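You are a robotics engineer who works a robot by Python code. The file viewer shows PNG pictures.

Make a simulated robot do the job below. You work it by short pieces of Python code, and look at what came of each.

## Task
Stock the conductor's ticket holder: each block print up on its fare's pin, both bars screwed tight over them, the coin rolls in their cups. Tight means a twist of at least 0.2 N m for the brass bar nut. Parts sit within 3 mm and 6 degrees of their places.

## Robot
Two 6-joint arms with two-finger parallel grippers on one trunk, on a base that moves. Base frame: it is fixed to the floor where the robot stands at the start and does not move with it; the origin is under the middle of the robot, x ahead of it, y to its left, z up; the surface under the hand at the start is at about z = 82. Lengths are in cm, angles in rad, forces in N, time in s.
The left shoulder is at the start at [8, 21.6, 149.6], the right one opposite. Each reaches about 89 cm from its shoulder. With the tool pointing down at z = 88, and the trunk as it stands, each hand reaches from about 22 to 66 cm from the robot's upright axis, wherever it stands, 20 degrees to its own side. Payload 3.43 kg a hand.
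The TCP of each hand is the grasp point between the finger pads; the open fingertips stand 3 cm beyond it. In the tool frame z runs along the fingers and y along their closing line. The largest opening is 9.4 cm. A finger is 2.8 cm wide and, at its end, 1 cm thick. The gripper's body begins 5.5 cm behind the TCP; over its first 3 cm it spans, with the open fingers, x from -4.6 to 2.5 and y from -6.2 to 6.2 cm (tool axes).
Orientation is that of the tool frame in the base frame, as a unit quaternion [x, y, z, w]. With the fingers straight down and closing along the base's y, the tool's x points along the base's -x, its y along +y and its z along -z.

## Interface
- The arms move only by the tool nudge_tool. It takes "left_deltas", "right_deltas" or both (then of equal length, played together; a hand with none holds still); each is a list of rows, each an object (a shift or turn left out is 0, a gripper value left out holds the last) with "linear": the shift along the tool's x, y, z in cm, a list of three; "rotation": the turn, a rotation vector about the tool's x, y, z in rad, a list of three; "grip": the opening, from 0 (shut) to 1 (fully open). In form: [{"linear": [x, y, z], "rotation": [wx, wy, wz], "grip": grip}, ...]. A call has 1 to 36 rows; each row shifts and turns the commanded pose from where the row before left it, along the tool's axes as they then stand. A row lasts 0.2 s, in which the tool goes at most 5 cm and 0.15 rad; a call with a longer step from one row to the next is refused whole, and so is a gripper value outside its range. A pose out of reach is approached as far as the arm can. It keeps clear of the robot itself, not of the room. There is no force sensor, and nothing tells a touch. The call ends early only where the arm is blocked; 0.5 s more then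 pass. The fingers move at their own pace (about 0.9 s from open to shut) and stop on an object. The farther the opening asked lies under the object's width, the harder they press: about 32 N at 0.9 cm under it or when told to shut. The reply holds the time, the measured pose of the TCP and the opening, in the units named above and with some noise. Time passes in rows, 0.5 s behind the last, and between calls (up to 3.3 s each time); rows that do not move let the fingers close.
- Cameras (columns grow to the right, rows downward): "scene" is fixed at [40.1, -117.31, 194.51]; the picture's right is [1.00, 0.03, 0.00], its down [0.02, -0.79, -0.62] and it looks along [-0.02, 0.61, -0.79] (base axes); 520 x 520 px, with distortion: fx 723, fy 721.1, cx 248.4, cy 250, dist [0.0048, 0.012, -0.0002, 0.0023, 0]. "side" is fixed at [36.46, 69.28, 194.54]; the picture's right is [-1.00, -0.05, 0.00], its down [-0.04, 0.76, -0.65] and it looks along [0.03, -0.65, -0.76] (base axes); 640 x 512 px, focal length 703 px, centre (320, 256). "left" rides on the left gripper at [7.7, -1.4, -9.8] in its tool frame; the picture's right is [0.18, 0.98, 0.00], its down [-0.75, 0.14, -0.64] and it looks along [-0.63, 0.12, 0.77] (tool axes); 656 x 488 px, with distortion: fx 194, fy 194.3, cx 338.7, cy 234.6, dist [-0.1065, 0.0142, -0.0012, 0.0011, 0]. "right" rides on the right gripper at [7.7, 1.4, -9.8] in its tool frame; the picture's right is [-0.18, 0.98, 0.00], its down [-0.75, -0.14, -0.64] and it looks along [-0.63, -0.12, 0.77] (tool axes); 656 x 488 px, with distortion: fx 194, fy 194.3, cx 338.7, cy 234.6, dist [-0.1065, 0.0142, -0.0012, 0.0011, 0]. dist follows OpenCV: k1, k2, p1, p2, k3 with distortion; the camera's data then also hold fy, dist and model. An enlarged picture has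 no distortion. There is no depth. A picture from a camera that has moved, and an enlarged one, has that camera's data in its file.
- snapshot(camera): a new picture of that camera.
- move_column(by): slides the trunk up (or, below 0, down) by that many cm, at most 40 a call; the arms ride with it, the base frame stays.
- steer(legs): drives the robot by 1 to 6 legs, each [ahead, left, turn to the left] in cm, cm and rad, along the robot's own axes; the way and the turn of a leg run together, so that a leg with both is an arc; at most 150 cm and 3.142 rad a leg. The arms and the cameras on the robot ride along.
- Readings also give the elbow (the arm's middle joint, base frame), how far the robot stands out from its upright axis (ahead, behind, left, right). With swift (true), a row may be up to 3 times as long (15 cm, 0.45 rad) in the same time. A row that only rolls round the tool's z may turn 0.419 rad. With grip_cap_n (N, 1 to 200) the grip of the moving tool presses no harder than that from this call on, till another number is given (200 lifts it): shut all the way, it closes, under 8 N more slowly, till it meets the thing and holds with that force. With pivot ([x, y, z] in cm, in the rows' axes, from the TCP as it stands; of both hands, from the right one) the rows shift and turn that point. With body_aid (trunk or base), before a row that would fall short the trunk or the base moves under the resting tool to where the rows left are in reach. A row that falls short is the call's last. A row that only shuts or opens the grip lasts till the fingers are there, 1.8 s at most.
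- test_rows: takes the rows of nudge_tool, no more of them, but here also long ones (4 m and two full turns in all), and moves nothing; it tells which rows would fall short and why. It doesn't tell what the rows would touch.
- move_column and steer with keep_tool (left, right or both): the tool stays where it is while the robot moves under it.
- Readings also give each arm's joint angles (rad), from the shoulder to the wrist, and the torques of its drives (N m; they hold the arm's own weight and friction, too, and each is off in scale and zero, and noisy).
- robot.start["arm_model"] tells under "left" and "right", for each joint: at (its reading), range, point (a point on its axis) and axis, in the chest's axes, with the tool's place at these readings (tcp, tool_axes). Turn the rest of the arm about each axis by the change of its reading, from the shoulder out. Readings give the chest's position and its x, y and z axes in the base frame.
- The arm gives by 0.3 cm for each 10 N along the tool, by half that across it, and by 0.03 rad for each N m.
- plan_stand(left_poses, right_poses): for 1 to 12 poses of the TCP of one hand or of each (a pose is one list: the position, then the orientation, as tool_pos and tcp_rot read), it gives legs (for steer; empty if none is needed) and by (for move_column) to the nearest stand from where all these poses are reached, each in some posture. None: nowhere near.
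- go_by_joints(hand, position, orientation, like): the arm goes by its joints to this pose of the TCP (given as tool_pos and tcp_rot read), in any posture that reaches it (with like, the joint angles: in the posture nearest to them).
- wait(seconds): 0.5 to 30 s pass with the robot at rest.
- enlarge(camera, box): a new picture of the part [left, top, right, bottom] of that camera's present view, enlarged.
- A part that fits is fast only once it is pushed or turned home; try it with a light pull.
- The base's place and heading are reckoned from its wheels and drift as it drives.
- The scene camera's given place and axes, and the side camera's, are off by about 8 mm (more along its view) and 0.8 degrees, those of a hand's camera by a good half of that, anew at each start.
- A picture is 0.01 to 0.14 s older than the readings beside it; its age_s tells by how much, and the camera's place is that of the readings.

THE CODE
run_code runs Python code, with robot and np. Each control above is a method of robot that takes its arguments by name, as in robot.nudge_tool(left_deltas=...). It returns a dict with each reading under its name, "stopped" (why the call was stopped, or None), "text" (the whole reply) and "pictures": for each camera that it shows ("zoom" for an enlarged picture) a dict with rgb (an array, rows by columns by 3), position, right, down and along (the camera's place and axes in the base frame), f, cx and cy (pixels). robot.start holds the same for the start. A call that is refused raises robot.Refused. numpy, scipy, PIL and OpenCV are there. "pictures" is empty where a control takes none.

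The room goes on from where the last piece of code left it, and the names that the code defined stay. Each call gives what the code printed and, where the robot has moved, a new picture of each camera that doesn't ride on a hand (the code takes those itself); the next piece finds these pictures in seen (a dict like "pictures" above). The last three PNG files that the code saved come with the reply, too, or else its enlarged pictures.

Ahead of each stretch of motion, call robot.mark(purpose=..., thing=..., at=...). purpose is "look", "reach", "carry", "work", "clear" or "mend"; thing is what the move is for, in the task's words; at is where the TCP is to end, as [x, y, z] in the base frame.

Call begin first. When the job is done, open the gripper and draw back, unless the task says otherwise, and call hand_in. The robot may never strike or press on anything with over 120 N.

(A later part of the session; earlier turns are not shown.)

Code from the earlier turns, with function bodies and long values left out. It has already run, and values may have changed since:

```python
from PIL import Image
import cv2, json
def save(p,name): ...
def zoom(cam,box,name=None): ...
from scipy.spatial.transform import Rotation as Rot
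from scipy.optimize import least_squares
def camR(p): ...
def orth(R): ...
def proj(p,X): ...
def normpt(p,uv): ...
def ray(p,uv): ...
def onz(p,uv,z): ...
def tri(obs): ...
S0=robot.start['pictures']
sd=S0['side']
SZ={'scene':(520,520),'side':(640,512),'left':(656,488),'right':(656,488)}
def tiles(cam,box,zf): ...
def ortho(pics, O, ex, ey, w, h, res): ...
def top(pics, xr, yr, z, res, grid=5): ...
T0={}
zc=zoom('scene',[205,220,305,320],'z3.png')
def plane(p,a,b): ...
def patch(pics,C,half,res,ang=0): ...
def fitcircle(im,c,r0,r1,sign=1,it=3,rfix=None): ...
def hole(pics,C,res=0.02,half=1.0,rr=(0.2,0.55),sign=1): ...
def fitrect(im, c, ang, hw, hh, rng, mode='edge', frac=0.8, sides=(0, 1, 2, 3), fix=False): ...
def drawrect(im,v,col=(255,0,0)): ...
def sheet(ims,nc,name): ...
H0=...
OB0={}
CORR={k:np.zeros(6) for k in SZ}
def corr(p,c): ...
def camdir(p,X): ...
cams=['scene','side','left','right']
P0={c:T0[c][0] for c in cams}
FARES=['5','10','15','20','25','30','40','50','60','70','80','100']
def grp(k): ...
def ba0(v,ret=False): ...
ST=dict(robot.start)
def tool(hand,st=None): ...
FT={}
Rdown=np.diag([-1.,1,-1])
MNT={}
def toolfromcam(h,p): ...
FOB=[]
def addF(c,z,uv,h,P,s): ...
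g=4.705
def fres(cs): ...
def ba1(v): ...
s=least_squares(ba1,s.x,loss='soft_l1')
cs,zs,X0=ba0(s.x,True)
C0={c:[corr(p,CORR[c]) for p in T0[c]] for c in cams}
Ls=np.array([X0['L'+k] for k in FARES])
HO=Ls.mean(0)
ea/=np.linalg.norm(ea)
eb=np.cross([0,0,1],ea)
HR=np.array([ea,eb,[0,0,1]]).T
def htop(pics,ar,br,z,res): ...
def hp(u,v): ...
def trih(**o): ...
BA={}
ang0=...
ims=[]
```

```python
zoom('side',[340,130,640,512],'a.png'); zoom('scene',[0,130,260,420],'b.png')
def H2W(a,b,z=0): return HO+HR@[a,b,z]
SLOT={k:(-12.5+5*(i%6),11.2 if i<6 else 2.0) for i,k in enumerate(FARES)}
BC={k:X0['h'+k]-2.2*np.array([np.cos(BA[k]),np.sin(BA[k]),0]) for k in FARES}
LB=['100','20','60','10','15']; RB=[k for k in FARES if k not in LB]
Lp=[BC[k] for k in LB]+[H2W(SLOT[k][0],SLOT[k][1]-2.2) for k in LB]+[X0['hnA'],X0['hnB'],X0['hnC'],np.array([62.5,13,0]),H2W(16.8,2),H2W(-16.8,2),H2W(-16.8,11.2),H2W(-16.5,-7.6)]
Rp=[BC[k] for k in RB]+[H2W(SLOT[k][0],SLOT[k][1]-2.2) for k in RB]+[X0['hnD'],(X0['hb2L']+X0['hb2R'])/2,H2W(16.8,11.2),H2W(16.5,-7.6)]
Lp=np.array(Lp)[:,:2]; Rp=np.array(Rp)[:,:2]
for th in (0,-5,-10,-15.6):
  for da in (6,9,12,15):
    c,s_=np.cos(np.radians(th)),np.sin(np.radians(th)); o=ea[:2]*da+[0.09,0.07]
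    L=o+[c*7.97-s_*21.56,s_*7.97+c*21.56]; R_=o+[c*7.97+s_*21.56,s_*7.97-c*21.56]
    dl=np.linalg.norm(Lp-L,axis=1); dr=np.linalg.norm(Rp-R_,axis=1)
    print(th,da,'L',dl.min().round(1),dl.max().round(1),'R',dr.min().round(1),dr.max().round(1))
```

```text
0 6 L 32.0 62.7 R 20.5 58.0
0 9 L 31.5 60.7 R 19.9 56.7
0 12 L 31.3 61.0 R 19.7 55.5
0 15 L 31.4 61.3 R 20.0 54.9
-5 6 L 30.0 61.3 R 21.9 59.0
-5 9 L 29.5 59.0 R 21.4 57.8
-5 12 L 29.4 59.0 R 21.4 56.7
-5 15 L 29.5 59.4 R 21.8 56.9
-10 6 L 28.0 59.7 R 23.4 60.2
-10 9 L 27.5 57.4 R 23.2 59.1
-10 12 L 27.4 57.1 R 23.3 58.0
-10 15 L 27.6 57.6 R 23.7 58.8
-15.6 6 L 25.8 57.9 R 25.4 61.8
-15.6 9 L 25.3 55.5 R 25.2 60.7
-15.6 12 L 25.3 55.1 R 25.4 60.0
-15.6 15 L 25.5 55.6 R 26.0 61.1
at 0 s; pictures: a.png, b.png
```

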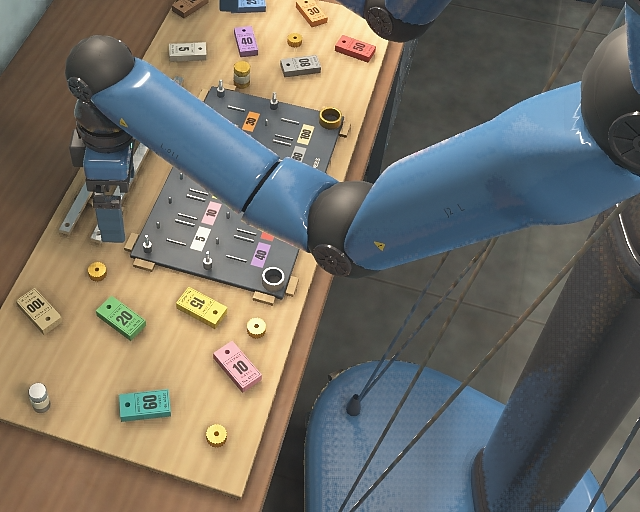

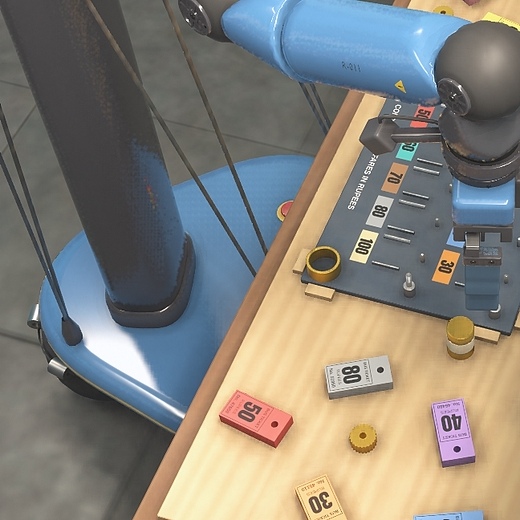

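```python
print('leg foot',onz(corr(sd,CORR['side']),(440,255),0),'table edge',(onz(corr(sd,CORR['side']),[(440,230),(360,500)],82)-HO)@HR, 'robot',(np.zeros(3)-HO)@HR)
ZB=83.0; HO[2]=zs[0]
def blockfit(pics,Ph,a,res=0.015,rng=0.22,fw=1.44,fl=2.11,fo=3.11):
    # Ph: hole (3D, on the top face), a: yaw of the way from the middle to the hole
    d=np.array([np.cos(a),np.sin(a),0]); im,back=patch(pics,Ph-2.2*d,3.8,res,a); n=im.shape[0]//2
    c,R,e=fitcircle(im,(n,n-2.2/res),0.15/res,0.55/res)
    w,e2=fitrect(im,(c[0],c[1]+fo/res),0,fw/res,fl/res,rng/res,'line',0.85)
    v=im.copy(); P=drawrect(v,w); cv2.circle(v,(int(c[0]*16),int(c[1]*16)),int(R*16),(255,0,0),1,cv2.LINE_AA,4)
    return dict(h=back(c),R=R*res,c=back(w[:2]),a=a-w[2],hw=w[3]*res,hl=w[4]*res,P=back(P),e=(e*res,e2*res),im=v)
ims=[]
for k in FARES:
    aa=[]
    for c in cams:
        if 'h'+k in OB0[c]:
            f=blockfit(C0[c],X0['h'+k],BA[k]); d=f['h']-f['c']; a2=np.arctan2(d[1],d[0])
            f=blockfit(C0[c],X0['h'+k],a2); d=f['h']-f['c']; a2=np.arctan2(d[1],d[0])
            print(k,c,np.degrees([f['a'],a2]).round(2),np.round([f['hw'],f['hl'],np.linalg.norm(d),f['R']],3),np.round(f['e'],3)); aa.append(a2)
    BA[k]=np.median(aa); ims.append(f['im'][::2,::2])
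sheet(ims,6,'a.png')
ims=[]
for Cc,cl in[(H2W(16.5,-7.6,1.5),['side','scene']),(H2W(-16.5,-7.6,1.5),['side']),(np.array([37.6,-46.5,87.4]),['side','scene','right']),(np.array([62,13,87.4]),['side','scene'])]:
    for c in cl: ims.append(patch(C0[c],Cc,4,0.025,0)[0])
sheet(ims,4,'b.png')
```

```text
leg foot [   3.483 -102.009   -0.   ] table edge [[ 17.656 -14.542  -1.825]
 [-45.572 -15.157  -1.825]] robot [-13.769 -40.844 -83.825]
5 scene [-174.   -173.54] [1.418 2.094 3.111 0.344] [0.002 0.002]
5 side [-173.95 -174.71] [1.42  2.092 3.101 0.341] [0.004 0.008]
5 right [-173.99 -174.18] [1.421 2.096 3.128 0.34 ] [0.002 0.003]
10 scene [-50.3  -50.92] [1.42  2.093 3.141 0.339] [0.002 0.001]
10 side [-50.31 -50.13] [1.418 2.094 3.083 0.34 ] [0.002 0.001]
10 left [-50.34 -50.43] [1.419 2.095 3.127 0.342] [0.002 0.001]
15 side [150.83 150.51] [1.418 2.091 3.119 0.34 ] [0.002 0.001]
15 left [150.82 150.95] [1.419 2.093 3.1   0.339] [0.002 0.   ]
20 scene [-36.09 -36.89] [1.416 2.095 3.122 0.345] [0.002 0.001]
20 side [-36.01 -35.77] [1.418 2.091 3.08  0.343] [0.003 0.001]
20 left [-36.03 -36.33] [1.419 2.096 3.097 0.343] [0.002 0.   ]
20 right [-36.03 -37.37] [1.422 2.101 3.114 0.335] [0.005 0.001]
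25 scene [6.24 5.86] [1.418 2.093 3.099 0.343] [0.002 0.002]
25 right [6.22 6.66] [1.42  2.095 3.097 0.336] [0.003 0.001]
30 scene [-62.84 -62.92] [1.419 2.094 3.126 0.34 ] [0.002 0.001]
30 side [-62.85 -62.37] [1.418 2.094 3.06  0.334] [0.004 0.003]
30 right [-62.88 -62.45] [1.419 2.095 3.088 0.336] [0.001 0.001]
40 scene [-77.93 -78.05] [1.419 2.094 3.128 0.343] [0.002 0.002]
40 side [-77.92 -77.78] [1.417 2.096 3.061 0.338] [0.003 0.008]
40 right [-77.94 -77.99] [1.419 2.096 3.092 0.338] [0.002 0.001]
50 scene [-25.92 -26.31] [1.418 2.094 3.122 0.34 ] [0.002 0.001]
50 side [-25.93 -25.06] [1.419 2.092 3.088 0.333] [0.003 0.002]
60 scene [9.75 8.9 ] [1.418 2.094 3.088 0.345] [0.003 0.004]
60 side [ 9.76 10.24] [1.418 2.093 3.095 0.342] [0.003 0.003]
60 left [9.77 9.23] [1.419 2.095 3.088 0.344] [0.003 0.002]
70 side [48.65 49.4 ] [1.418 2.094 3.135 0.34 ] [0.004 0.003]
80 scene [12.93 12.37] [1.418 2.094 3.1   0.342] [0.002 0.002]
80 side [12.99 13.83] [1.417 2.093 3.116 0.337] [0.004 0.006]
80 right [12.9  12.94] [1.42  2.093 3.106 0.337] [0.002 0.   ]
100 scene [135.35 136.17] [1.418 2.093 3.081 0.344] [0.004 0.001]
100 side [135.33 135.2 ] [1.418 2.092 3.136 0.344] [0.003 0.001]
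100 left [135.33 135.87] [1.418 2.094 3.121 0.345] [0.002 0.001]
100 right [135.36 136.93] [1.425 2.102 3.096 0.33 ] [0.007 0.001]
at 0 s; pictures: a.png, b.png
```

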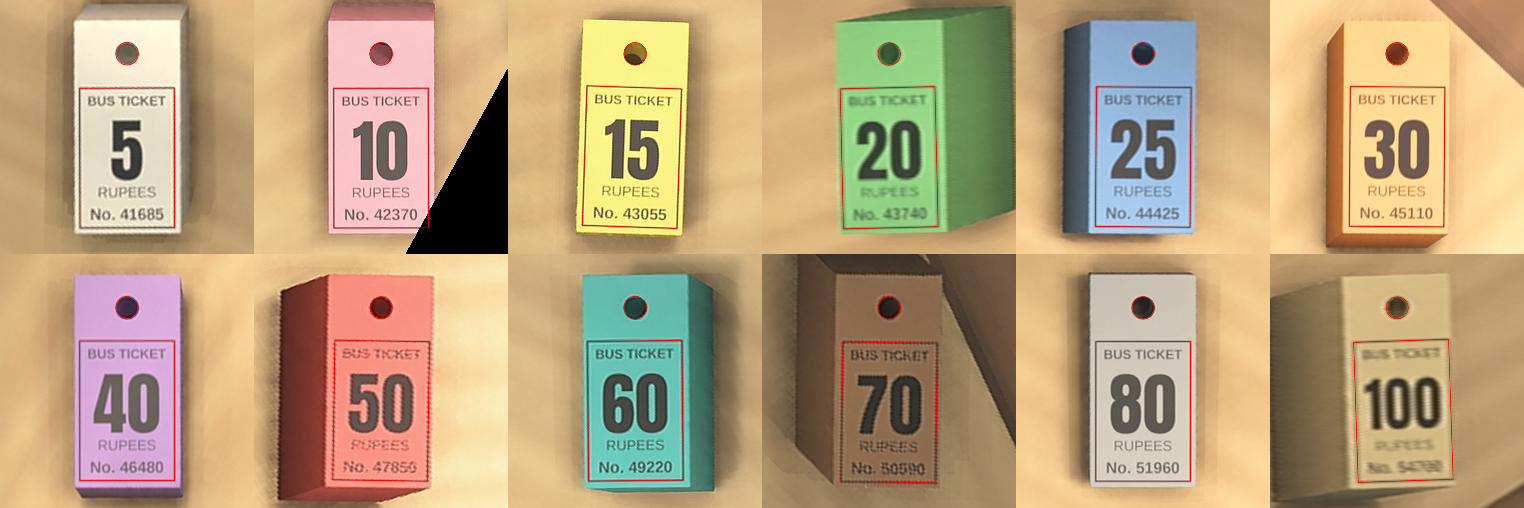

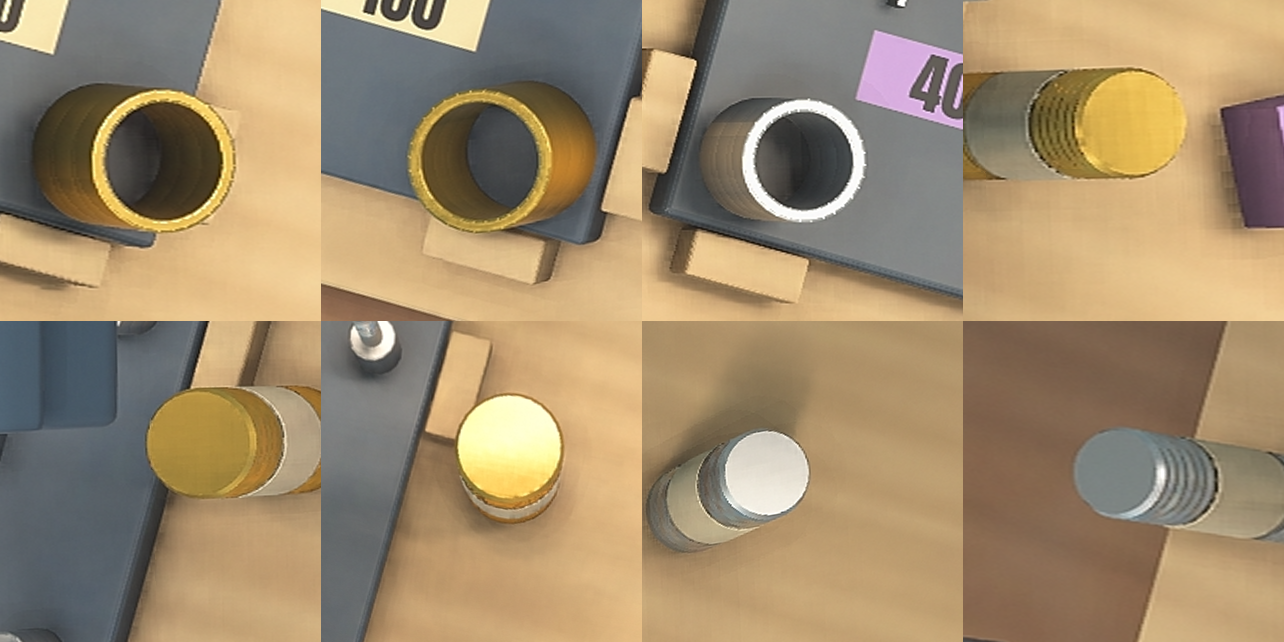

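```python
BA.update({k:np.radians(v) for k,v in {'5':-173.99,'10':-50.32,'15':150.82,'20':-36.03,'25':6.23,'30':-62.86,'40':-77.93,'50':-25.92,'60':9.76,'70':48.65,'80':12.93,'100':135.33}.items()})
def upd(r):
    global ST
    ST={**ST,**{k:v for k,v in r.items() if k not in('pictures',)}}
    if r.get('stopped'): print('STOPPED:',r['stopped'])
    return r
robot.mark(purpose='reach',thing='ticket blocks',at=[48.1,-25.5,95.2])
r=upd(robot.steer(legs=[[-1.9,-11.8,-0.175]])); print(r['text'])
r=upd(robot.move_column(by=-9.5)); print(r['text'])
pl=robot.snapshot(camera='left')['pictures']['left']; pr=robot.snapshot(camera='right')['pictures']['right']
save(pl,'l.png'); save(pr,'r.png')
print(toolfromcam('left',pl),toolfromcam('right',pr))
```

```text
t: 2.0
left_tool_pos: [48.17, -25.66, 104.6]
left_tcp_rot: [0.089, 0.996, 0.001, 0.0]
left_finger_gap: 9.41
left_joint angles: [-0.531, 0.501, 0.0, 1.365, 0.0, -1.866, 0.531]
left_joint torques: [-0.42, 14.57, -1.75, 5.46, 0.04, -0.14, 0.17]
left_elbow: [24.49, -4.89, 119.32]
right_tool_pos: [28.13, -67.13, 104.71]
right_tcp_rot: [0.09, 0.996, 0.001, -0.001]
right_finger_gap: 9.41
right_joint angles: [0.703, 0.244, 0.0, 1.759, 0.0, -2.004, -0.703]
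right_joint torques: [-0.79, 13.43, 1.15, 7.45, 0.12, 0.03, -0.01]
right_elbow: [8.94, -43.58, 115.48]
trunk travel left (down, up): [-82.7, 1.3]
robot x, y, heading: [-2.87, -11.24, -0.181]
stands out: [58.1, 36.4, 35.1, 55.6]
chest position: [-2.81, -11.62, 149.49]
chest axes: [[0.9838, -0.1792, 0.0004], [0.1792, 0.9838, 0.0018], [-0.0007, -0.0017, 1.0]]
t: 3.7
left_tool_pos: [48.4, -25.44, 95.4]
left_tcp_rot: [0.089, 0.996, 0.0, 0.0]
left_finger_gap: 9.41
left_joint angles: [-0.531, 0.503, 0.0, 1.367, 0.0, -1.869, 0.531]
left_joint torques: [-0.58, 13.63, -1.91, 5.07, 0.09, -0.07, -0.01]
left_elbow: [24.74, -4.72, 109.92]
right_tool_pos: [28.3, -66.97, 95.28]
right_tcp_rot: [0.09, 0.996, 0.001, -0.001]
right_finger_gap: 9.41
right_joint angles: [0.703, 0.244, 0.0, 1.761, 0.0, -2.005, -0.703]
right_joint torques: [-0.57, 13.32, 1.15, 7.07, -0.08, 0.09, 0.01]
right_elbow: [9.06, -43.6, 105.51]
trunk travel left (down, up): [-73.2, 10.8]
robot x, y, heading: [-2.86, -11.21, -0.181]
stands out: [58.2, 36.4, 35.1, 55.4]
chest position: [-2.75, -11.29, 140.04]
chest axes: [[0.9839, -0.1787, -0.0001], [0.1787, 0.9839, 0.0], [0.0001, -0.0001, 1.0]]
(array([ 48.498, -25.563,  95.312]), array([[-0.984,  0.179,  0.   ],
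       [ 0.179,  0.984,  0.002],
       [ 0.   ,  0.002, -1.   ]])) (array([ 28.39 , -66.909,  95.079]), array([[-0.984,  0.179,  0.   ],
       [ 0.179,  0.984,  0.001],
       [-0.   ,  0.002, -1.   ]]))
at 4 s; pictures: scene, side, l.png, r.png
```

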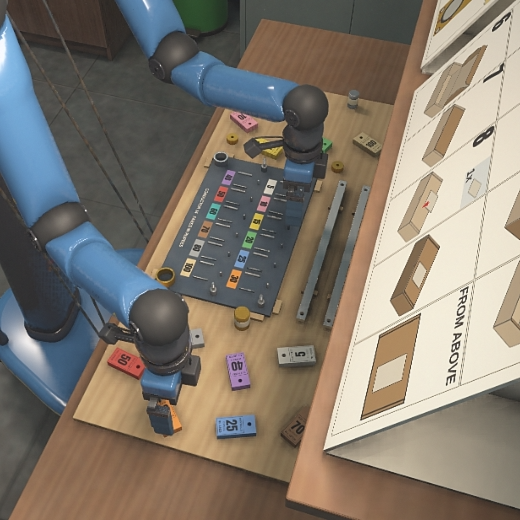

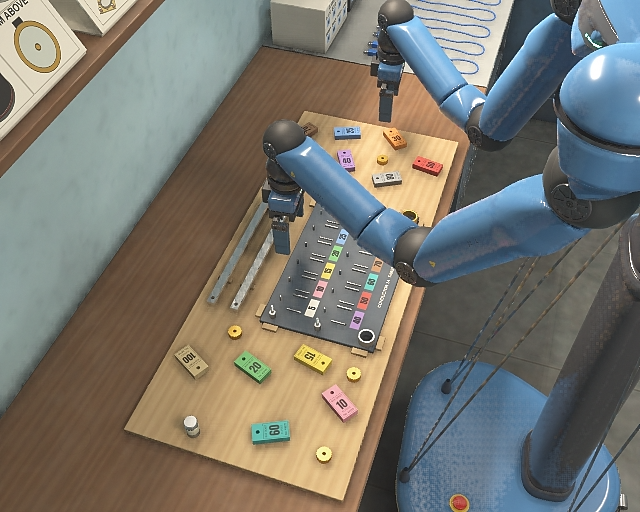

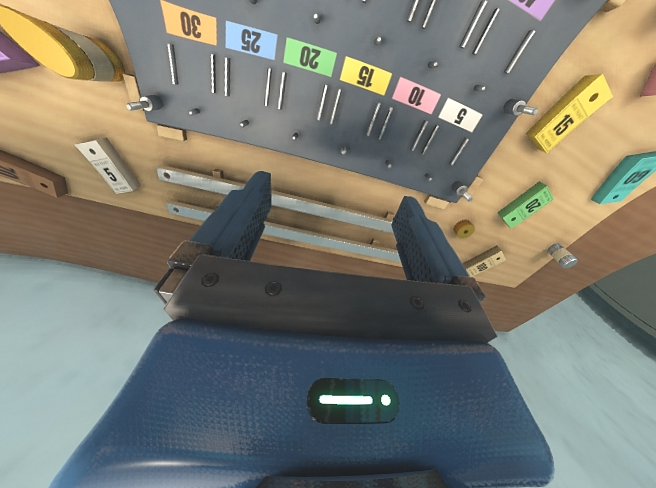

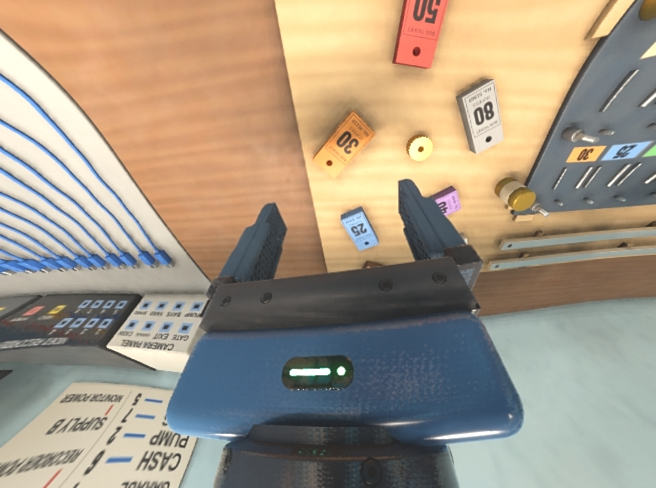

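```python
FW,FL,FO=1.4185,2.094,3.105
def Rz(a): return Rot.from_rotvec([0,0,a]).as_matrix()
HYAW=np.arctan2(eb[1],eb[0])
# map of flat rectangles: centre, yaw of "up", half width, half length, kind
RECT={}
for k in FARES:
    RECT['L'+k]=dict(c=H2W(SLOT[k][0],SLOT[k][1]-6.6,0),a=HYAW,hw=2.115,hl=0.915,mode='edge')
def rectfit(pics,q,rng=0.2,res=0.015,dz=0):
    half=max(q['hw'],q['hl'])+rng+0.3
    im,back=patch(pics,q['c'],half,res,q['a']); n=im.shape[0]//2
    w,e=fitrect(im,(n,n),0,q['hw']/res,q['hl']/res,rng/res,q['mode'],0.85)
    v=im.copy(); P=drawrect(v,w)
    return dict(c=back(w[:2]),a=q['a']-w[2],hw=w[3]*res,hl=w[4]*res,P=back(P),e=e*res,im=v)
def corners(q):
    a=q['a']; ex=np.array([np.sin(a),-np.cos(a),0]); ey=np.array([-np.cos(a),-np.sin(a),0])
    return np.array([q['c']+i*ex*q['hw']+j*ey*q['hl'] for i,j in((1,1),(1,-1),(-1,-1),(-1,1))])
# frames of the blocks, triangulated
for k in FARES:
    d=np.array([np.cos(BA[k]),np.sin(BA[k]),0]); q=dict(c=X0['h'+k]-FO*d,a=BA[k],hw=FW,hl=FL,mode='line')
    A=np.zeros((3,3)); b=np.zeros(3); n=0; cc=[]
    for c in cams:
        if 'h'+k in OB0[c]:
            f=rectfit(C0[c],q); p=C0[c][0]['position']; dd=f['c']-p; dd/=np.linalg.norm(dd); M=np.eye(3)-np.outer(dd,dd); A+=M; b+=M@p; n+=1; cc.append((p,dd))
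    if n>1: print(k,np.linalg.solve(A,b)-q['c'])
    q['rays']=cc; RECT['B'+k]=q
```

```text
5 [-0.001  0.001  0.039]
10 [0.005 0.001 0.044]
15 [0.003 0.003 0.042]
20 [-0.    -0.     0.002]
25 [0.006 0.002 0.043]
30 [-0.001 -0.     0.044]
40 [0.    0.    0.041]
50 [0.003 0.002 0.045]
60 [ 0.008 -0.     0.044]
80 [0.005 0.003 0.047]
100 [0.001 0.003 0.007]
at 4 s; pictures: none, as the robot has not moved
```

```python
FO=3.102; PZ=0.043
for k in FARES:
    d=np.array([np.cos(BA[k]),np.sin(BA[k]),0]); RECT['B'+k]=dict(c=X0['h'+k]-FO*d+[0,0,PZ],a=BA[k],hw=FW,hl=FL,mode='line')
    if k in('70',):
        f=rectfit(C0['side'],RECT['B'+k]); print(f['c']-RECT['B'+k]['c']); RECT['B'+k]['c']=f['c']
TMB=np.zeros(6)   # map <- reported base frame
PIV=np.array([36.,-24,84])
def tomap(p,R,T=None):
    T=TMB if T is None else T; Q=Rot.from_rotvec(T[3:]).as_matrix(); return Q@(p-PIV)+PIV+T[:3],Q@R
def tobase(p,R):
    Q=Rot.from_rotvec(TMB[3:]).as_matrix(); return Q.T@(p-PIV-TMB[:3])+PIV,Q.T@R
def setpose(p,pos,R):
    q=dict(p); q['position']=pos; q['right'],q['down'],q['along']=R.T; return q
def campose(h,p,T=None,c=None):
    c=CORR[h] if c is None else c; R=orth(camR(p))
    return tomap(p['position']+R@c[:3],R@Rot.from_rotvec(c[3:]).as_matrix(),T)
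def toolofcam(h,pos,R):
    c=CORR[h]; Rn=R@Rot.from_rotvec(c[3:]).as_matrix().T; pn=pos-Rn@c[:3]; m,Rm=MNT[h]; Rt=Rn@Rm.T; return pn-Rt@m,Rt
def zoomat(h,q,pts,margin=0.15,zmax=6):
    uv=proj(q,pts); W,H=SZ[h]
    if uv.min()<2 or uv[:,0].max()>W-2 or uv[:,1].max()>H-2: return None
    lo=uv.min(0); hi=uv.max(0); c=(lo+hi)/2; s=max((hi-lo)[0]/W,(hi-lo)[1]/H)*(1+2*margin); s=min(max(s,1/zmax),0.66)
    w,hh=s*W,s*H; x=np.clip(c[0]-w/2,0,W-w); y=np.clip(c[1]-hh/2,0,H-hh)
    return zoom(h,[int(x),int(y),int(x+w),int(y+hh)])
def hidden(h,pos,R,pts,gap,held=None):
    # do the rays to pts cross the fingers, the body or the held thing?
    pt,Rt=toolofcam(h,pos,R); c=(pos-pt)@Rt; P=(pts-pt)@Rt
    ts=np.linspace(0,1,80)[:,None,None]; Q=c+ts*(P-c); x,y,z=Q[...,0],np.abs(Q[...,1]),Q[...,2]
    g=gap/2
    m=(np.abs(x)<1.55)&(y>g-0.2)&(y<g+np.where(z>1,1.15,2.3))&(z<3.1)
    m|=(x<2.7)&(z<-5.2)&(y<6.5)
    if held: m|=(np.abs(x)<held[0])&(y<held[1])&(z>held[2])&(z<held[3])
    return m.any()
def edgepts(q,grow=0.1):
    P=corners(dict(q,hw=q['hw']+grow,hl=q['hl']+grow)); return np.concatenate([P+(np.roll(P,1,0)-P)*t for t in (0,.2,.4,.6,.8)])
def pnp(pos,R,obs,sp=0.3,sr=0.01):
    X=np.array([o[0] for o in obs]); Dd=np.array([o[1] for o in obs]); sg=np.array([o[2] for o in obs])
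    def F(v):
        d=(X-pos-v[:3])@(R@Rot.from_rotvec(v[3:]).as_matrix()); n=np.linalg.norm(d,axis=1,keepdims=True)
        return np.concatenate([((d/n-Dd)*n/sg[:,None]).ravel(),v[:3]/sp,v[3:]/sr])
    s=least_squares(F,np.zeros(6),loss='soft_l1'); v=s.x
    return pos+v[:3],R@Rot.from_rotvec(v[3:]).as_matrix(),np.sqrt(np.mean(s.fun[:-6]**2))
VIEWS=[]
def locate(h,n=6,held=None,skip=(),rng=0.2,show=None,keep=True,near=None,sp=0.3,sr=0.01,verbose=True):
    p=robot.snapshot(camera=h)['pictures'][h]; pos,R=campose(h,p); gap=ST[h+'_finger_gap']
    pt,Rt=toolofcam(h,pos,R); cand=[]
    for k,q in RECT.items():
        if k in skip: continue
        E=edgepts(q); uv=proj(setpose(p,pos,R),E); d=(E-pos)@R
        if uv.min()<6 or uv[:,0].max()>650 or uv[:,1].max()>480 or (d[:,2]/np.linalg.norm(d,axis=1)).min()<0.42: continue
        v=q['c']-pos
        if -v[2]/np.linalg.norm(v)<0.45 or hidden(h,pos,R,E,gap,held): continue
        cand.append((np.linalg.norm(q['c']-(pt if near is None else near)),k))
    cand.sort(); Z=[]
    for _,k in cand[:n]:
        z=zoomat(h,setpose(p,pos,R),edgepts(RECT[k],0.5))
        if z is not None: Z.append((k,z))
    pos0,R0=pos,R; obs=[]; e=-1; used=[]; ims=[]
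    for it,rg in enumerate([rng,0.12]):
        obs=[]; ims=[]; used=[]
        for k,z in Z:
            q=RECT[k]; zz=setpose(z,pos,R); f=rectfit([zz],q,rg); ims.append(f['im'][::2,::2])
            tol=0.09 if it==0 else 0.035
            if abs(f['hw']-q['hw'])<tol and abs(f['hl']-q['hl'])<tol and f['e']<0.012:
                used.append(k)
                for X,Y in zip(corners(q),f['P']): obs.append((X,camdir(zz,Y),0.01))
        if obs: pos,R,e=pnp(pos0,R0,obs,sp,sr)
    if show and ims: sheet(ims,6,show)
    t0,Rt0=toolofcam(h,pos0,R0); t1,Rt1=toolofcam(h,pos,R)
    V=dict(h=h,p=p,obs=obs,pos=pos,R=R,tp=t1,tR=Rt1,used=used,e=e,tp0=t0,tR0=Rt0)
    if keep and len(used)>=2: VIEWS.append({**V,'p':{a:b for a,b in p.items() if a!='rgb'}})
    if verbose: print(h,'used',used,'of',len(Z),'rms',round(e,2),'tool',t1,'yaw',round(np.degrees(yawof(Rt1)),2),'tilt',np.degrees(Rt1[:2,2]),'seen-reported',t1-t0,np.degrees(Rot.from_matrix(Rt1@Rt0.T).as_rotvec()))
    return V
def yawof(R): return np.arctan2(-R[1,0],-R[0,0])
def Rtool(yaw): return Rz(yaw)@Rdown
Vl=locate('left',8,rng=0.45,show='a.png',sp=1,sr=0.02); Vr=locate('right',8,rng=0.45,show='b.png',sp=1,sr=0.02)
print(toolfromcam('left',Vl['p']),toolfromcam('right',Vr['p']))
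```

```text
[ 0.005 -0.     0.   ]
left used ['L15', 'L20', 'L10', 'L25', 'L5', 'B15', 'B20', 'B5'] of 8 rms 0.5 tool [ 48.412 -25.487  95.252] yaw -10.08 tilt [ 0.091 -0.011] seen-reported [-0.085  0.076 -0.06 ] [-0.119 -0.076  0.225]
right used ['B30', 'B25', 'B80', 'L30'] of 4 rms 0.2 tool [ 28.527 -67.069  95.175] yaw -10.07 tilt [-0.007 -0.01 ] seen-reported [ 0.136 -0.161  0.096] [-0.095  0.027  0.226]
(array([ 48.498, -25.563,  95.312]), array([[-0.984,  0.179,  0.   ],
       [ 0.179,  0.984,  0.002],
       [ 0.   ,  0.002, -1.   ]])) (array([ 28.39 , -66.909,  95.079]), array([[-0.984,  0.179,  0.   ],
       [ 0.179,  0.984,  0.001],
       [-0.   ,  0.002, -1.   ]]))
at 4 s; pictures: a.png, b.png
```

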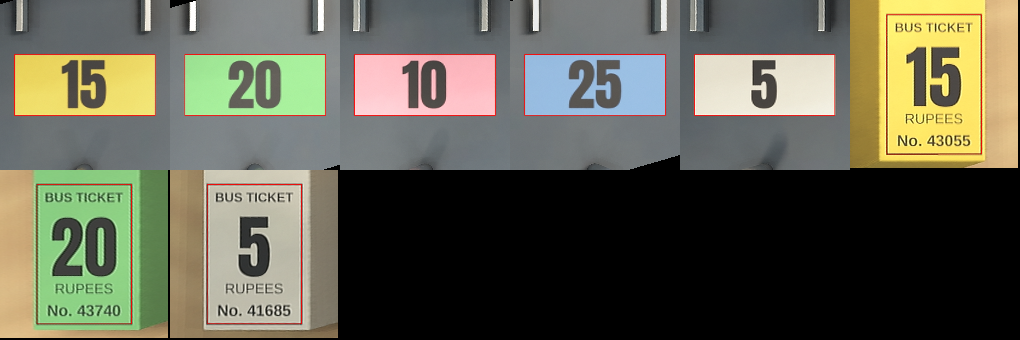

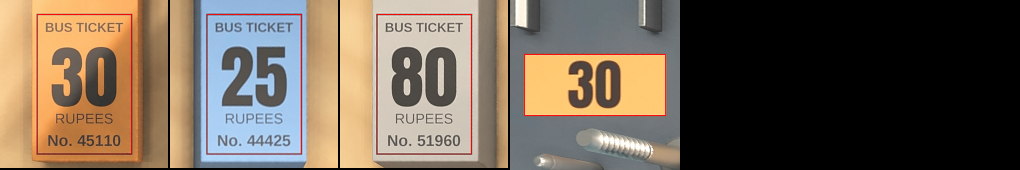

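```python
TMB[:]=[-0.06,-0.05,0.0,0,0,np.radians(0.225)]
CUR={'left':(Vl['tp'],Vl['tR']),'right':(Vr['tp'],Vr['tR'])}
YAW={h:yawof(CUR[h][1]) for h in CUR}      # unwrapped
GAP={'left':9.4,'right':9.4}
ZP=zs[0]-0.04; ZB=zs[3]-1.4
# things as upright cylinders (x, y, r, top)
OBS={}
for a in(-16.8,16.8):
    for b in(11.2,2.0): OBS['stud%g_%g'%(a,b)]=[(*H2W(a,b)[:2],0.35,ZP+3.35),(*H2W(a,b)[:2],0.7,ZP+1.35)]
OBS['cupR']=[(*H2W(16.5,-7.6)[:2],1.85,ZP+1.6)]; OBS['cupL']=[(*H2W(-16.5,-7.6)[:2],1.6,ZP+1.6)]
OBS['rollG']=[(37.9,-46.9,1.4,87.6)]; OBS['rollS']=[(61.7,13.0,1.2,87.6)]
for k in 'ABCD': OBS['n'+k]=[(*X0['hn'+k][:2],1.3,ZB+1.2)]
def blockobs(Ph,a):
    d=np.array([np.cos(a),np.sin(a)]); n=np.array([-d[1],d[0]])
    return [(*(Ph[:2]+d*t+n*s_),0.55,Ph[2]) for t in np.linspace(0.5,-4.9,7) for s_ in(-1.1,0,1.1)]
for k in FARES:
    OBS['B'+k]=blockobs(X0['h'+k],BA[k]); OBS['pin'+k]=[(*H2W(*SLOT[k])[:2],0.27,ZP+1.17)]
for k in '12': OBS['bar'+k]=[(*(X0['hb%sL'%k]+(X0['hb%sR'%k]-X0['hb%sL'%k])*t)[:2],0.85,zs[2]) for t in np.linspace(-.01,1.01,40)]
def boxes(gap,held):
    g=gap/2; B=[]
    for s_ in(-1,1):
        B+=[((0,s_*(g+0.5),2),(1.4,0.5,1)),((0,s_*(g+0.95),-2.3),(1.5,0.95,3.3))]
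    B+=[((-1,0,-7),(3.6,6.2,1.5)),((8.5,0,-11),(2.5,3.5,2.5))]
    return B+(held or [])
def clearance(poses,gaps,held=None,skip=()):
    nm=[k for k in OBS if k not in skip for _ in OBS[k]]; O=np.array([o for k in OBS if k not in skip for o in OBS[k]]); best=(99,None,None)
    for i in range(1,len(poses)):
        for t in(0.33,0.67,1):
            p=poses[i-1][0]*(1-t)+poses[i][0]*t; R=poses[i-1][1]@Rot.from_rotvec(t*Rot.from_matrix(poses[i-1][1].T@poses[i][1]).as_rotvec()).as_matrix()
            Q=(np.c_[O[:,:2],O[:,3]]-p)@R
            for c,hs in boxes(gaps[i],held):
                dxy=np.linalg.norm(np.maximum(np.abs(Q[:,:2]-c[:2])-hs[:2],0),axis=1)-O[:,2]; dz=Q[:,2]-(c[2]+hs[2])
                d=np.where((dxy>0)&(dz>0),np.hypot(dxy,dz),np.maximum(dxy,dz)); j=d.argmin()
                if d[j]<best[0]: best=(round(float(d[j]),2),nm[j],i)
    return best
def curve(W,rad=6):
    W=[np.array(w,float) for w in W]; W=[W[0]]+[w for a,w in zip(W,W[1:]) if np.linalg.norm(w-a)>1e-3]
    if len(W)==1: return np.array([W[0],W[0]+1e-6])
    P=[W[0]]
    for i in range(1,len(W)-1):
        a,b=W[i-1]-W[i],W[i+1]-W[i]; la,lb=np.linalg.norm(a),np.linalg.norm(b)
        A=W[i]+a/la*min(rad,la*(0.85 if i==1 else .5)); B=W[i]+b/lb*min(rad,lb*(0.85 if i==len(W)-2 else .5))
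        P+=[(1-t)**2*A+2*t*(1-t)*W[i]+t*t*B for t in np.linspace(0,1,16)]
    return np.array(P+[W[-1]])
def ease(u,e=0.3):
    u=np.clip(u,0,1); f=lambda x: x/2-e/(2*np.pi)*np.sin(np.pi*x/e)
    return np.where(u<e,f(u),np.where(u>1-e,(1-e)-f(1-u),u-e/2))/(1-e)
def plan(h,W,yaw,v=4.2,w=0.14,rad=6,turn=(0.0,1.0),nmin=2,Rend=None):
    p0,R0=CUR[h]; P=curve([p0]+list(W),rad); S=np.r_[0,np.cumsum(np.linalg.norm(np.diff(P,axis=0),axis=1))]
    y0=YAW[h]; R1=Rtool(yaw) if Rend is None else Rend
    t0=Rot.from_matrix(Rtool(y0).T@R0).as_rotvec(); t1=Rot.from_matrix(Rtool(yaw).T@R1).as_rotvec()
    for n in range(nmin,73):
        u=np.linspace(0,1,n+1); s_=ease(u)*S[-1]; r=ease((u-turn[0])/(turn[1]-turn[0]),0.15)
        if np.diff(s_).max()<=v and np.diff(r).max()*np.hypot(yaw-y0,np.linalg.norm(t1-t0))<=w: break
    return [(np.array([np.interp(x,S,P[:,j]) for j in range(3)]),Rtool(y0+(yaw-y0)*q)@Rot.from_rotvec(t0+(t1-t0)*q).as_matrix()) for x,q in zip(s_,r)]
def rowsof(poses,gaps=None):
    rows=[]
    for i in range(1,len(poses)):
        (p0,R0),(p1,R1)=poses[i-1],poses[i]
        r={'linear':[float(x) for x in R0.T@(p1-p0)],'rotation':[float(x) for x in Rot.from_matrix(R0.T@R1).as_rotvec()]}
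        if gaps is not None and gaps[i]!=gaps[i-1]: r['grip']=float(np.clip(gaps[i]/9.4,0,1))
        rows.append(r)
    return rows
def move(h,W,yaw,gap=None,gapat=0.2,held=None,skip=(),minclear=0.25,dry=False,kw={},**k):
    poses=plan(h,W,yaw,**k); n=len(poses)-1; g0=GAP[h]
    gaps=[g0 if (gap is None or i<max(1,gapat*n)) else gap for i in range(n+1)]
    cg=[max(g,ST[h+'_finger_gap']) if g==g0 else g for g in gaps]
    cl=clearance(poses,cg,held,skip); rows=rowsof(poses,gaps)
    if dry or cl[0]<minclear:
        print('rows',n,'clearance',cl, robot.test_rows(**{h+'_deltas':rows[:36]})['text'])
        if not dry: raise RuntimeError('too close')
        return
    for i in range(0,n,36):
        r=upd(robot.nudge_tool(**{h+'_deltas':rows[i:i+36]},**kw))
        if r['stopped']: break
    CUR[h]=poses[-1]; YAW[h]=yaw
    if gap is not None: GAP[h]=gap
    p,R=tomap(*tool(h)); print(h,'rows',n,'clear',cl,'read-aim',p-poses[-1][0],'gap',ST[h+'_finger_gap'],'t',ST['t'],'chest z',ST['chest position'][2])
    if r['stopped']: print(r['text']); raise RuntimeError('stopped')
    return r
def grip(h,gap,**kw):
    r=upd(robot.nudge_tool(**{h+'_deltas':[{'grip':float(gap/9.4)}]},**kw)); GAP[h]=gap; print('gap',ST[h+'_finger_gap']); return r
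def adopt(V):
    h=V['h']; CUR[h]=(V['tp'],V['tR']); y=yawof(V['tR']); YAW[h]+=(y-YAW[h]+np.pi)%(2*np.pi)-np.pi
def mark(purpose,thing,p): robot.mark(purpose=purpose,thing=thing,at=[round(float(x),1) for x in tobase(np.array(p,float),np.eye(3))[0]])
def at(p,z): return np.array([p[0],p[1],z])
def bcenter(k):
    q=RECT['B'+k]; return q['c']+(FO-2.2)*np.array([np.cos(q['a']),np.sin(q['a']),0])
ZG=ZB+3.5; ZH=ZB+6.0; ZC=92.0
c=bcenter('10')
move('left',[at(c,ZC+1),at(c,ZH)],BA['10'],gap=5.0,dry=True)
mark('reach','ticket block 10',at(c,ZG))
r=move('left',[at(c,ZC+1),at(c,ZH)],BA['10'],gap=5.0); print(r['text'])
V=locate('left',6,rng=0.35,show='a.png'); save(V['p'],'l.png')
print(V['tp']-at(c,ZH))
```

```text
rows 13 clearance (1.81, 'B10', 13) every row is in reach
left rows 13 clear (1.81, 'B10', 13) read-aim [0.118 0.211 0.003] gap 4.97 t 6.6 chest z 140.04
t: 6.6
left_tool_pos: [37.58, 7.43, 88.99]
left_tcp_rot: [0.428, 0.904, -0.003, -0.001]
left_finger_gap: 4.97
left_joint angles: [0.141, -0.178, 0.0, 2.047, 0.003, -1.873, -0.843]
left_joint torques: [-0.87, 4.85, -0.96, 5.33, 0.03, -0.16, 0.11]
left_elbow: [5.94, 8.49, 103.73]
right_tool_pos: [28.29, -66.85, 95.23]
right_tcp_rot: [0.09, 0.996, 0.001, -0.001]
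right_finger_gap: 9.41
right_joint angles: [0.703, 0.244, 0.0, 1.759, 0.0, -2.004, -0.703]
right_joint torques: [-0.72, 13.62, 0.98, 7.62, -0.1, 0.0, 0.01]
right_elbow: [9.06, -43.6, 105.51]
left joints allow a turn about the tool's z of: [2.094, -3.84]
trunk travel left (down, up): [-73.2, 10.8]
robot x, y, heading: [-2.86, -11.21, -0.181]
stands out: [46.1, 36.4, 35.1, 55.4]
chest position: [-2.74, -11.3, 140.04]
chest axes: [[0.9839, -0.1787, -0.0003], [0.1787, 0.9839, 0.0001], [0.0003, -0.0002, 1.0]]
left used ['B60'] of 2 rms 0.02 tool [37.274  7.315 88.922] yaw -50.3 tilt [-0.225 -0.125] seen-reported [-0.097  0.069  0.003] [ 0.021 -0.005  0.125]
[-0.005  0.14  -0.065]
at 7 s; pictures: scene, side, a.png, l.png
```

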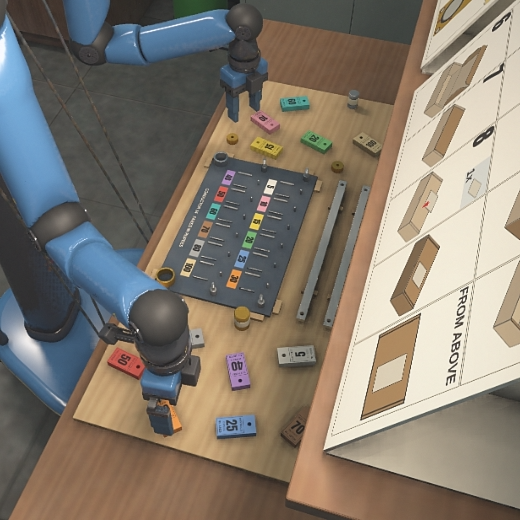

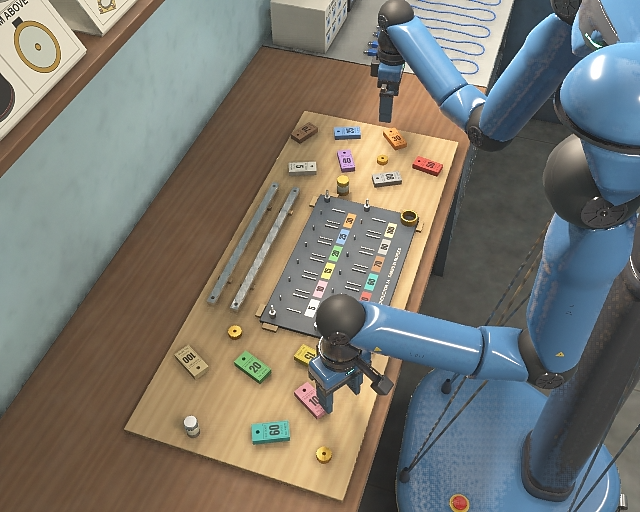

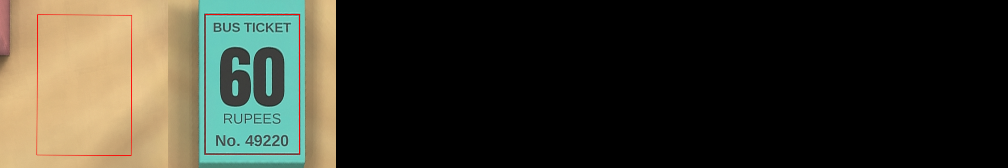

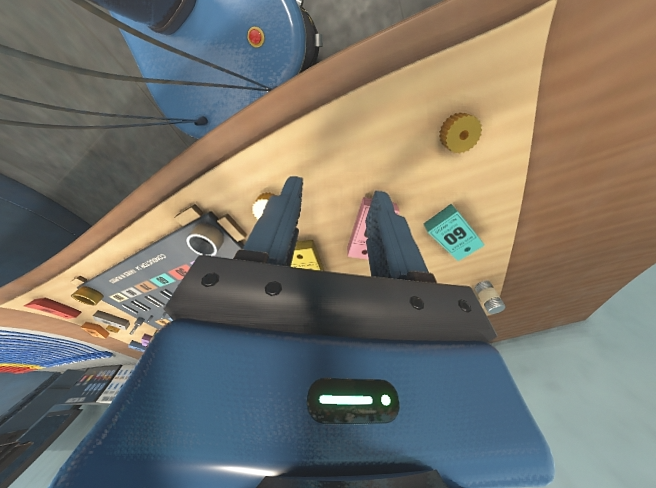

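```python
def fixz(cam,X,size):
    q=corr(S0[cam],CORR[cam]); uv=proj(q,np.array(X,float)); W,H=SZ[cam]
    s_=max(size*q['f']/np.linalg.norm(X-q['position'])/H,1/6); w,hh=s_*W,s_*H
    x=np.clip(uv[0]-w/2,0,W-w); y=np.clip(uv[1]-hh/2,0,H-hh)
    return corr(zoom(cam,[int(x),int(y),int(x+w),int(y+hh)]),CORR[cam])
Cc=np.array([41,6.5,zs[3]+PZ]); za=fixz('side',Cc,16); zb=fixz('scene',Cc,16)
sheet([patch([za],Cc,7,0.025,0)[0],patch([zb],Cc,7,0.025,0)[0]],2,'a.png')
for k in FARES:
    out=[]
    for cam in('side','scene'):
        q=RECT['B'+k]; f=rectfit([fixz(cam,q['c'],10)],q); out.append((np.round((f['c']-q['c'])[:2],2),round(np.degrees(f['a']-q['a']),2),round(f['e'],3)))
    print(k,out)
```

```text
5 [(array([-0.  ,  0.02]), np.float64(-0.01), np.float64(0.005)), (array([0., 0.]), np.float64(0.0), np.float64(0.001))]
10 [(array([-0.06, -0.05]), np.float64(-2.44), np.float64(0.024)), (array([ 0.01, -0.09]), np.float64(2.05), np.float64(0.03))]
15 [(array([ 0.04, -0.01]), np.float64(-0.04), np.float64(0.001)), (array([ 0.01, -0.01]), np.float64(0.02), np.float64(0.001))]
20 [(array([0., 0.]), np.float64(0.0), np.float64(0.0)), (array([ 0., -0.]), np.float64(0.01), np.float64(0.001))]
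25 [(array([-0.  ,  0.02]), np.float64(0.08), np.float64(0.006)), (array([0., 0.]), np.float64(0.03), np.float64(0.001))]
30 [(array([-0.01,  0.01]), np.float64(0.02), np.float64(0.002)), (array([-0.02,  0.05]), np.float64(0.15), np.float64(0.017))]
40 [(array([-0.  ,  0.01]), np.float64(-0.01), np.float64(0.004)), (array([-0.,  0.]), np.float64(-0.01), np.float64(0.001))]
50 [(array([-0.  ,  0.01]), np.float64(0.02), np.float64(0.001)), (array([0.  , 0.01]), np.float64(-0.0), np.float64(0.001))]
60 [(array([-0.,  0.]), np.float64(0.0), np.float64(0.001)), (array([ 0.01, -0.  ]), np.float64(0.03), np.float64(0.003))]
70 [(array([-0.01,  0.01]), np.float64(-0.0), np.float64(0.001)), (array([ 0., -0.]), np.float64(0.03), np.float64(0.001))]
80 [(array([-0.,  0.]), np.float64(-0.03), np.float64(0.004)), (array([0.01, 0.  ]), np.float64(-0.15), np.float64(0.014))]
100 [(array([0., 0.]), np.float64(-0.0), np.float64(0.0)), (array([ 0.02, -0.  ]), np.float64(0.02), np.float64(0.001))]
at 7 s; pictures: a.png
```

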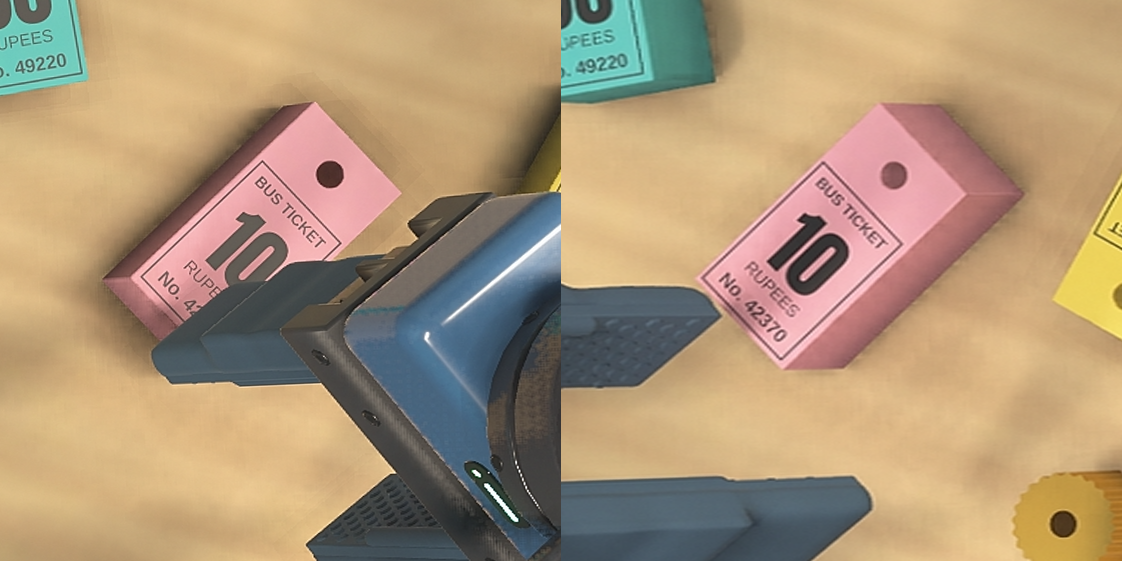

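```python
def setblock(k,c,a):
    RECT['B'+k]=dict(c=np.array(c,float),a=a,hw=FW,hl=FL,mode='line'); BA[k]=a
    OBS['B'+k]=blockobs(RECT['B'+k]['c']+FO*np.array([np.cos(a),np.sin(a),0])-[0,0,PZ],a)
a=np.radians(-43); q=dict(c=np.array([43.62,5.2,zs[3]+PZ])-FO*np.array([np.cos(a),np.sin(a),0]),a=a,hw=FW,hl=FL,mode='line')
f=rectfit([zb],q,0.15); q.update(c=f['c'],a=f['a']); f=rectfit([zb],q,0.12); print(f['c'],np.degrees(f['a']),f['hw'],f['hl'],f['e'])
setblock('10',f['c'],f['a']); adopt(V)
c=bcenter('10')
mark('reach','ticket block 10',at(c,ZG))
r=move('left',[at(c,ZH)],BA['10'])
V=locate('left',6,rng=0.3,show='a.png'); save(V['p'],'l.png')
print(V['tp']-at(c,ZH))
```

```text
[41.346  7.349 84.43 ] -46.256970766358734 1.4783808925552893 2.090559261431852 0.0013984774142543088
left rows 2 clear (1.53, 'B10', 1) read-aim [-0.05  -0.053  0.083] gap 4.97 t 7.6 chest z 139.96
left used ['B60'] of 2 rms 0.03 tool [41.905  6.645 89.038] yaw -46.4 tilt [0.018 0.334] seen-reported [-0.025  0.11  -0.052] [ 0.055  0.003 -0.051]
[-0.065 -0.052  0.051]
at 8 s; pictures: scene, side, a.png, l.png
```

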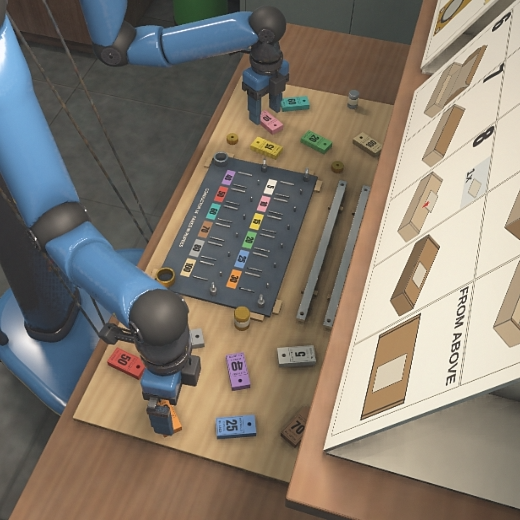

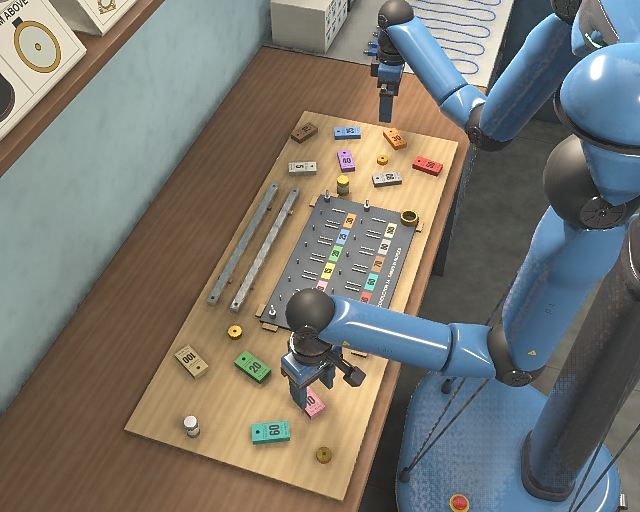

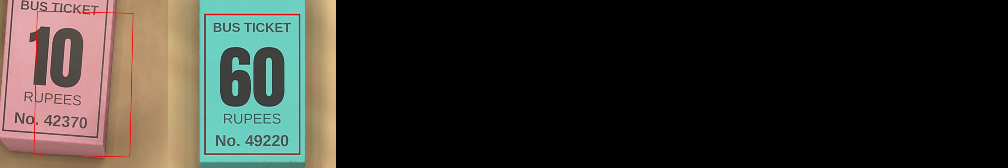

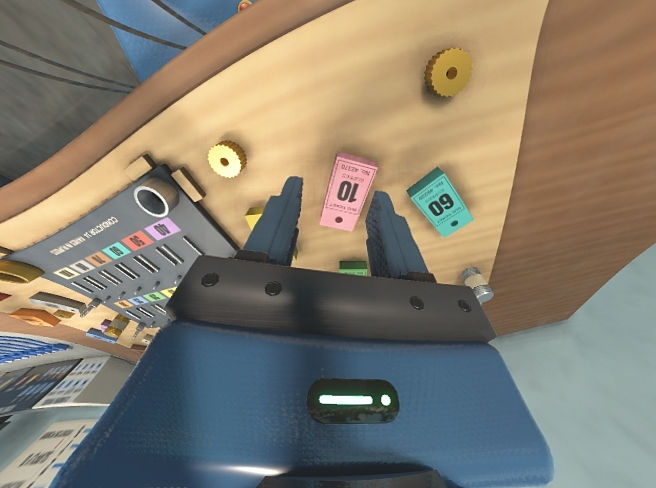

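```python
def findblock(z,k,show=None,half=6):
    # coarse search by the block's own print, then the fine fit
    q=RECT['B'+k]; res=0.04; im,back=patch([z],q['c'],half,res,q['a']); g=im.astype(np.float32).mean(2); best=(-1,)
    for da in np.radians(np.arange(-24,25,2)):
        n=g.shape[0]//2; M=cv2.getRotationMatrix2D((n,n),-np.degrees(da),1); gg=cv2.warpAffine(g,M,g.shape[::-1])
        m=cv2.matchTemplate(gg,TPL[k],cv2.TM_CCOEFF_NORMED); _,mx,_,loc=cv2.minMaxLoc(m)
        if mx>best[0]:
            th,tw=TPL[k].shape; uv=cv2.invertAffineTransform(M)@[loc[0]+tw//2,loc[1]+th//2,1]; best=(mx,back(uv),q['a']+da)
    q2=dict(q,c=best[1],a=best[2])
    for i in range(2): f=rectfit([z],q2,0.11); q2.update(c=f['c'],a=f['a'])
    f['score']=best[0]; return f
B00={k:dict(RECT['B'+k]) for k in FARES}; a=np.radians(-50.32); B00['10']=dict(c=X0['h10']-FO*np.array([np.cos(a),np.sin(a),0])+[0,0,PZ],a=a)
TPL={}
for k in FARES:
    c=[c for c in('left','right','side') if 'h'+k in OB0[c] and not(c=='left' and k=='10')][0]
    im=patch(C0[c],B00[k]['c'],2.4,0.04,B00[k]['a'])[0].astype(np.float32).mean(2); TPL[k]=im[60-55:60+56,60-38:60+39]
for nm,z in[('scene earlier',zb),('scene',fixz('scene',RECT['B10']['c'],14)),('left',setpose(zoom('left',[270,130,430,250]),V['pos'],V['R']))]:
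    f=findblock(z,'10'); print(nm,f['c'],np.degrees(f['a']).round(2),round(f['hw'],3),round(f['hl'],3),round(f['e'],4),round(f['score'],2))
Image.fromarray(f['im']).save('a.png')
```

```text
scene earlier [41.486  7.483 84.43 ] -46.26 1.416 2.091 0.0008 0.92
scene [42.405  7.509 84.43 ] -50.64 1.417 2.091 0.0009 0.74
left [42.387  7.511 84.43 ] -50.63 1.418 2.092 0.0002 0.84
at 8 s; pictures: a.png
```

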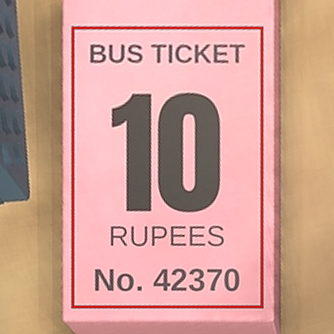

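```python
setblock('10',f['c'],f['a']); c_old=f['c'].copy()
upd(robot.wait(seconds=0.5))
f=findblock(fixz('scene',RECT['B10']['c'],14),'10'); print(f['c']-c_old,np.degrees(f['a']))
if np.linalg.norm(f['c']-c_old)<0.06:
    V=locate('left',6); adopt(V); c=bcenter('10')
    mark('reach','ticket block 10',at(c,ZG))
    move('left',[at(c,ZB+5.0),at(c,ZG)],BA['10'],v=1.2,turn=(0,0.6),rad=1)
    V=locate('left',6,show='a.png'); print(V['tp']-at(c,ZG)); save(V['p'],'l.png')
    fixz('side',at(c,85),12); Image.fromarray(fixz('scene',at(c,85),12)['rgb']).save('b.png')
```

```text
[0.015 0.002 0.   ] -50.619638288309226
left used ['B10', 'B60'] of 2 rms 0.05 tool [41.946  6.651 89.022] yaw -46.44 tilt [0.069 0.272] seen-reported [-0.036  0.117 -0.041] [-0.007 -0.029 -0.075]
left rows 4 clear (0.77, 'B10', 3) read-aim [-0.07   0.004 -0.047] gap 4.97 t 9.4 chest z 140.09
left used ['B10', 'B60'] of 2 rms 0.06 tool [42.896  6.806 86.466] yaw -50.36 tilt [-0.087 -0.221] seen-reported [-0.023  0.16  -0.005] [-0.094 -0.014  0.019]
[-0.062 -0.008 -0.021]
at 9 s; pictures: scene, side, a.png, l.png, b.png
```

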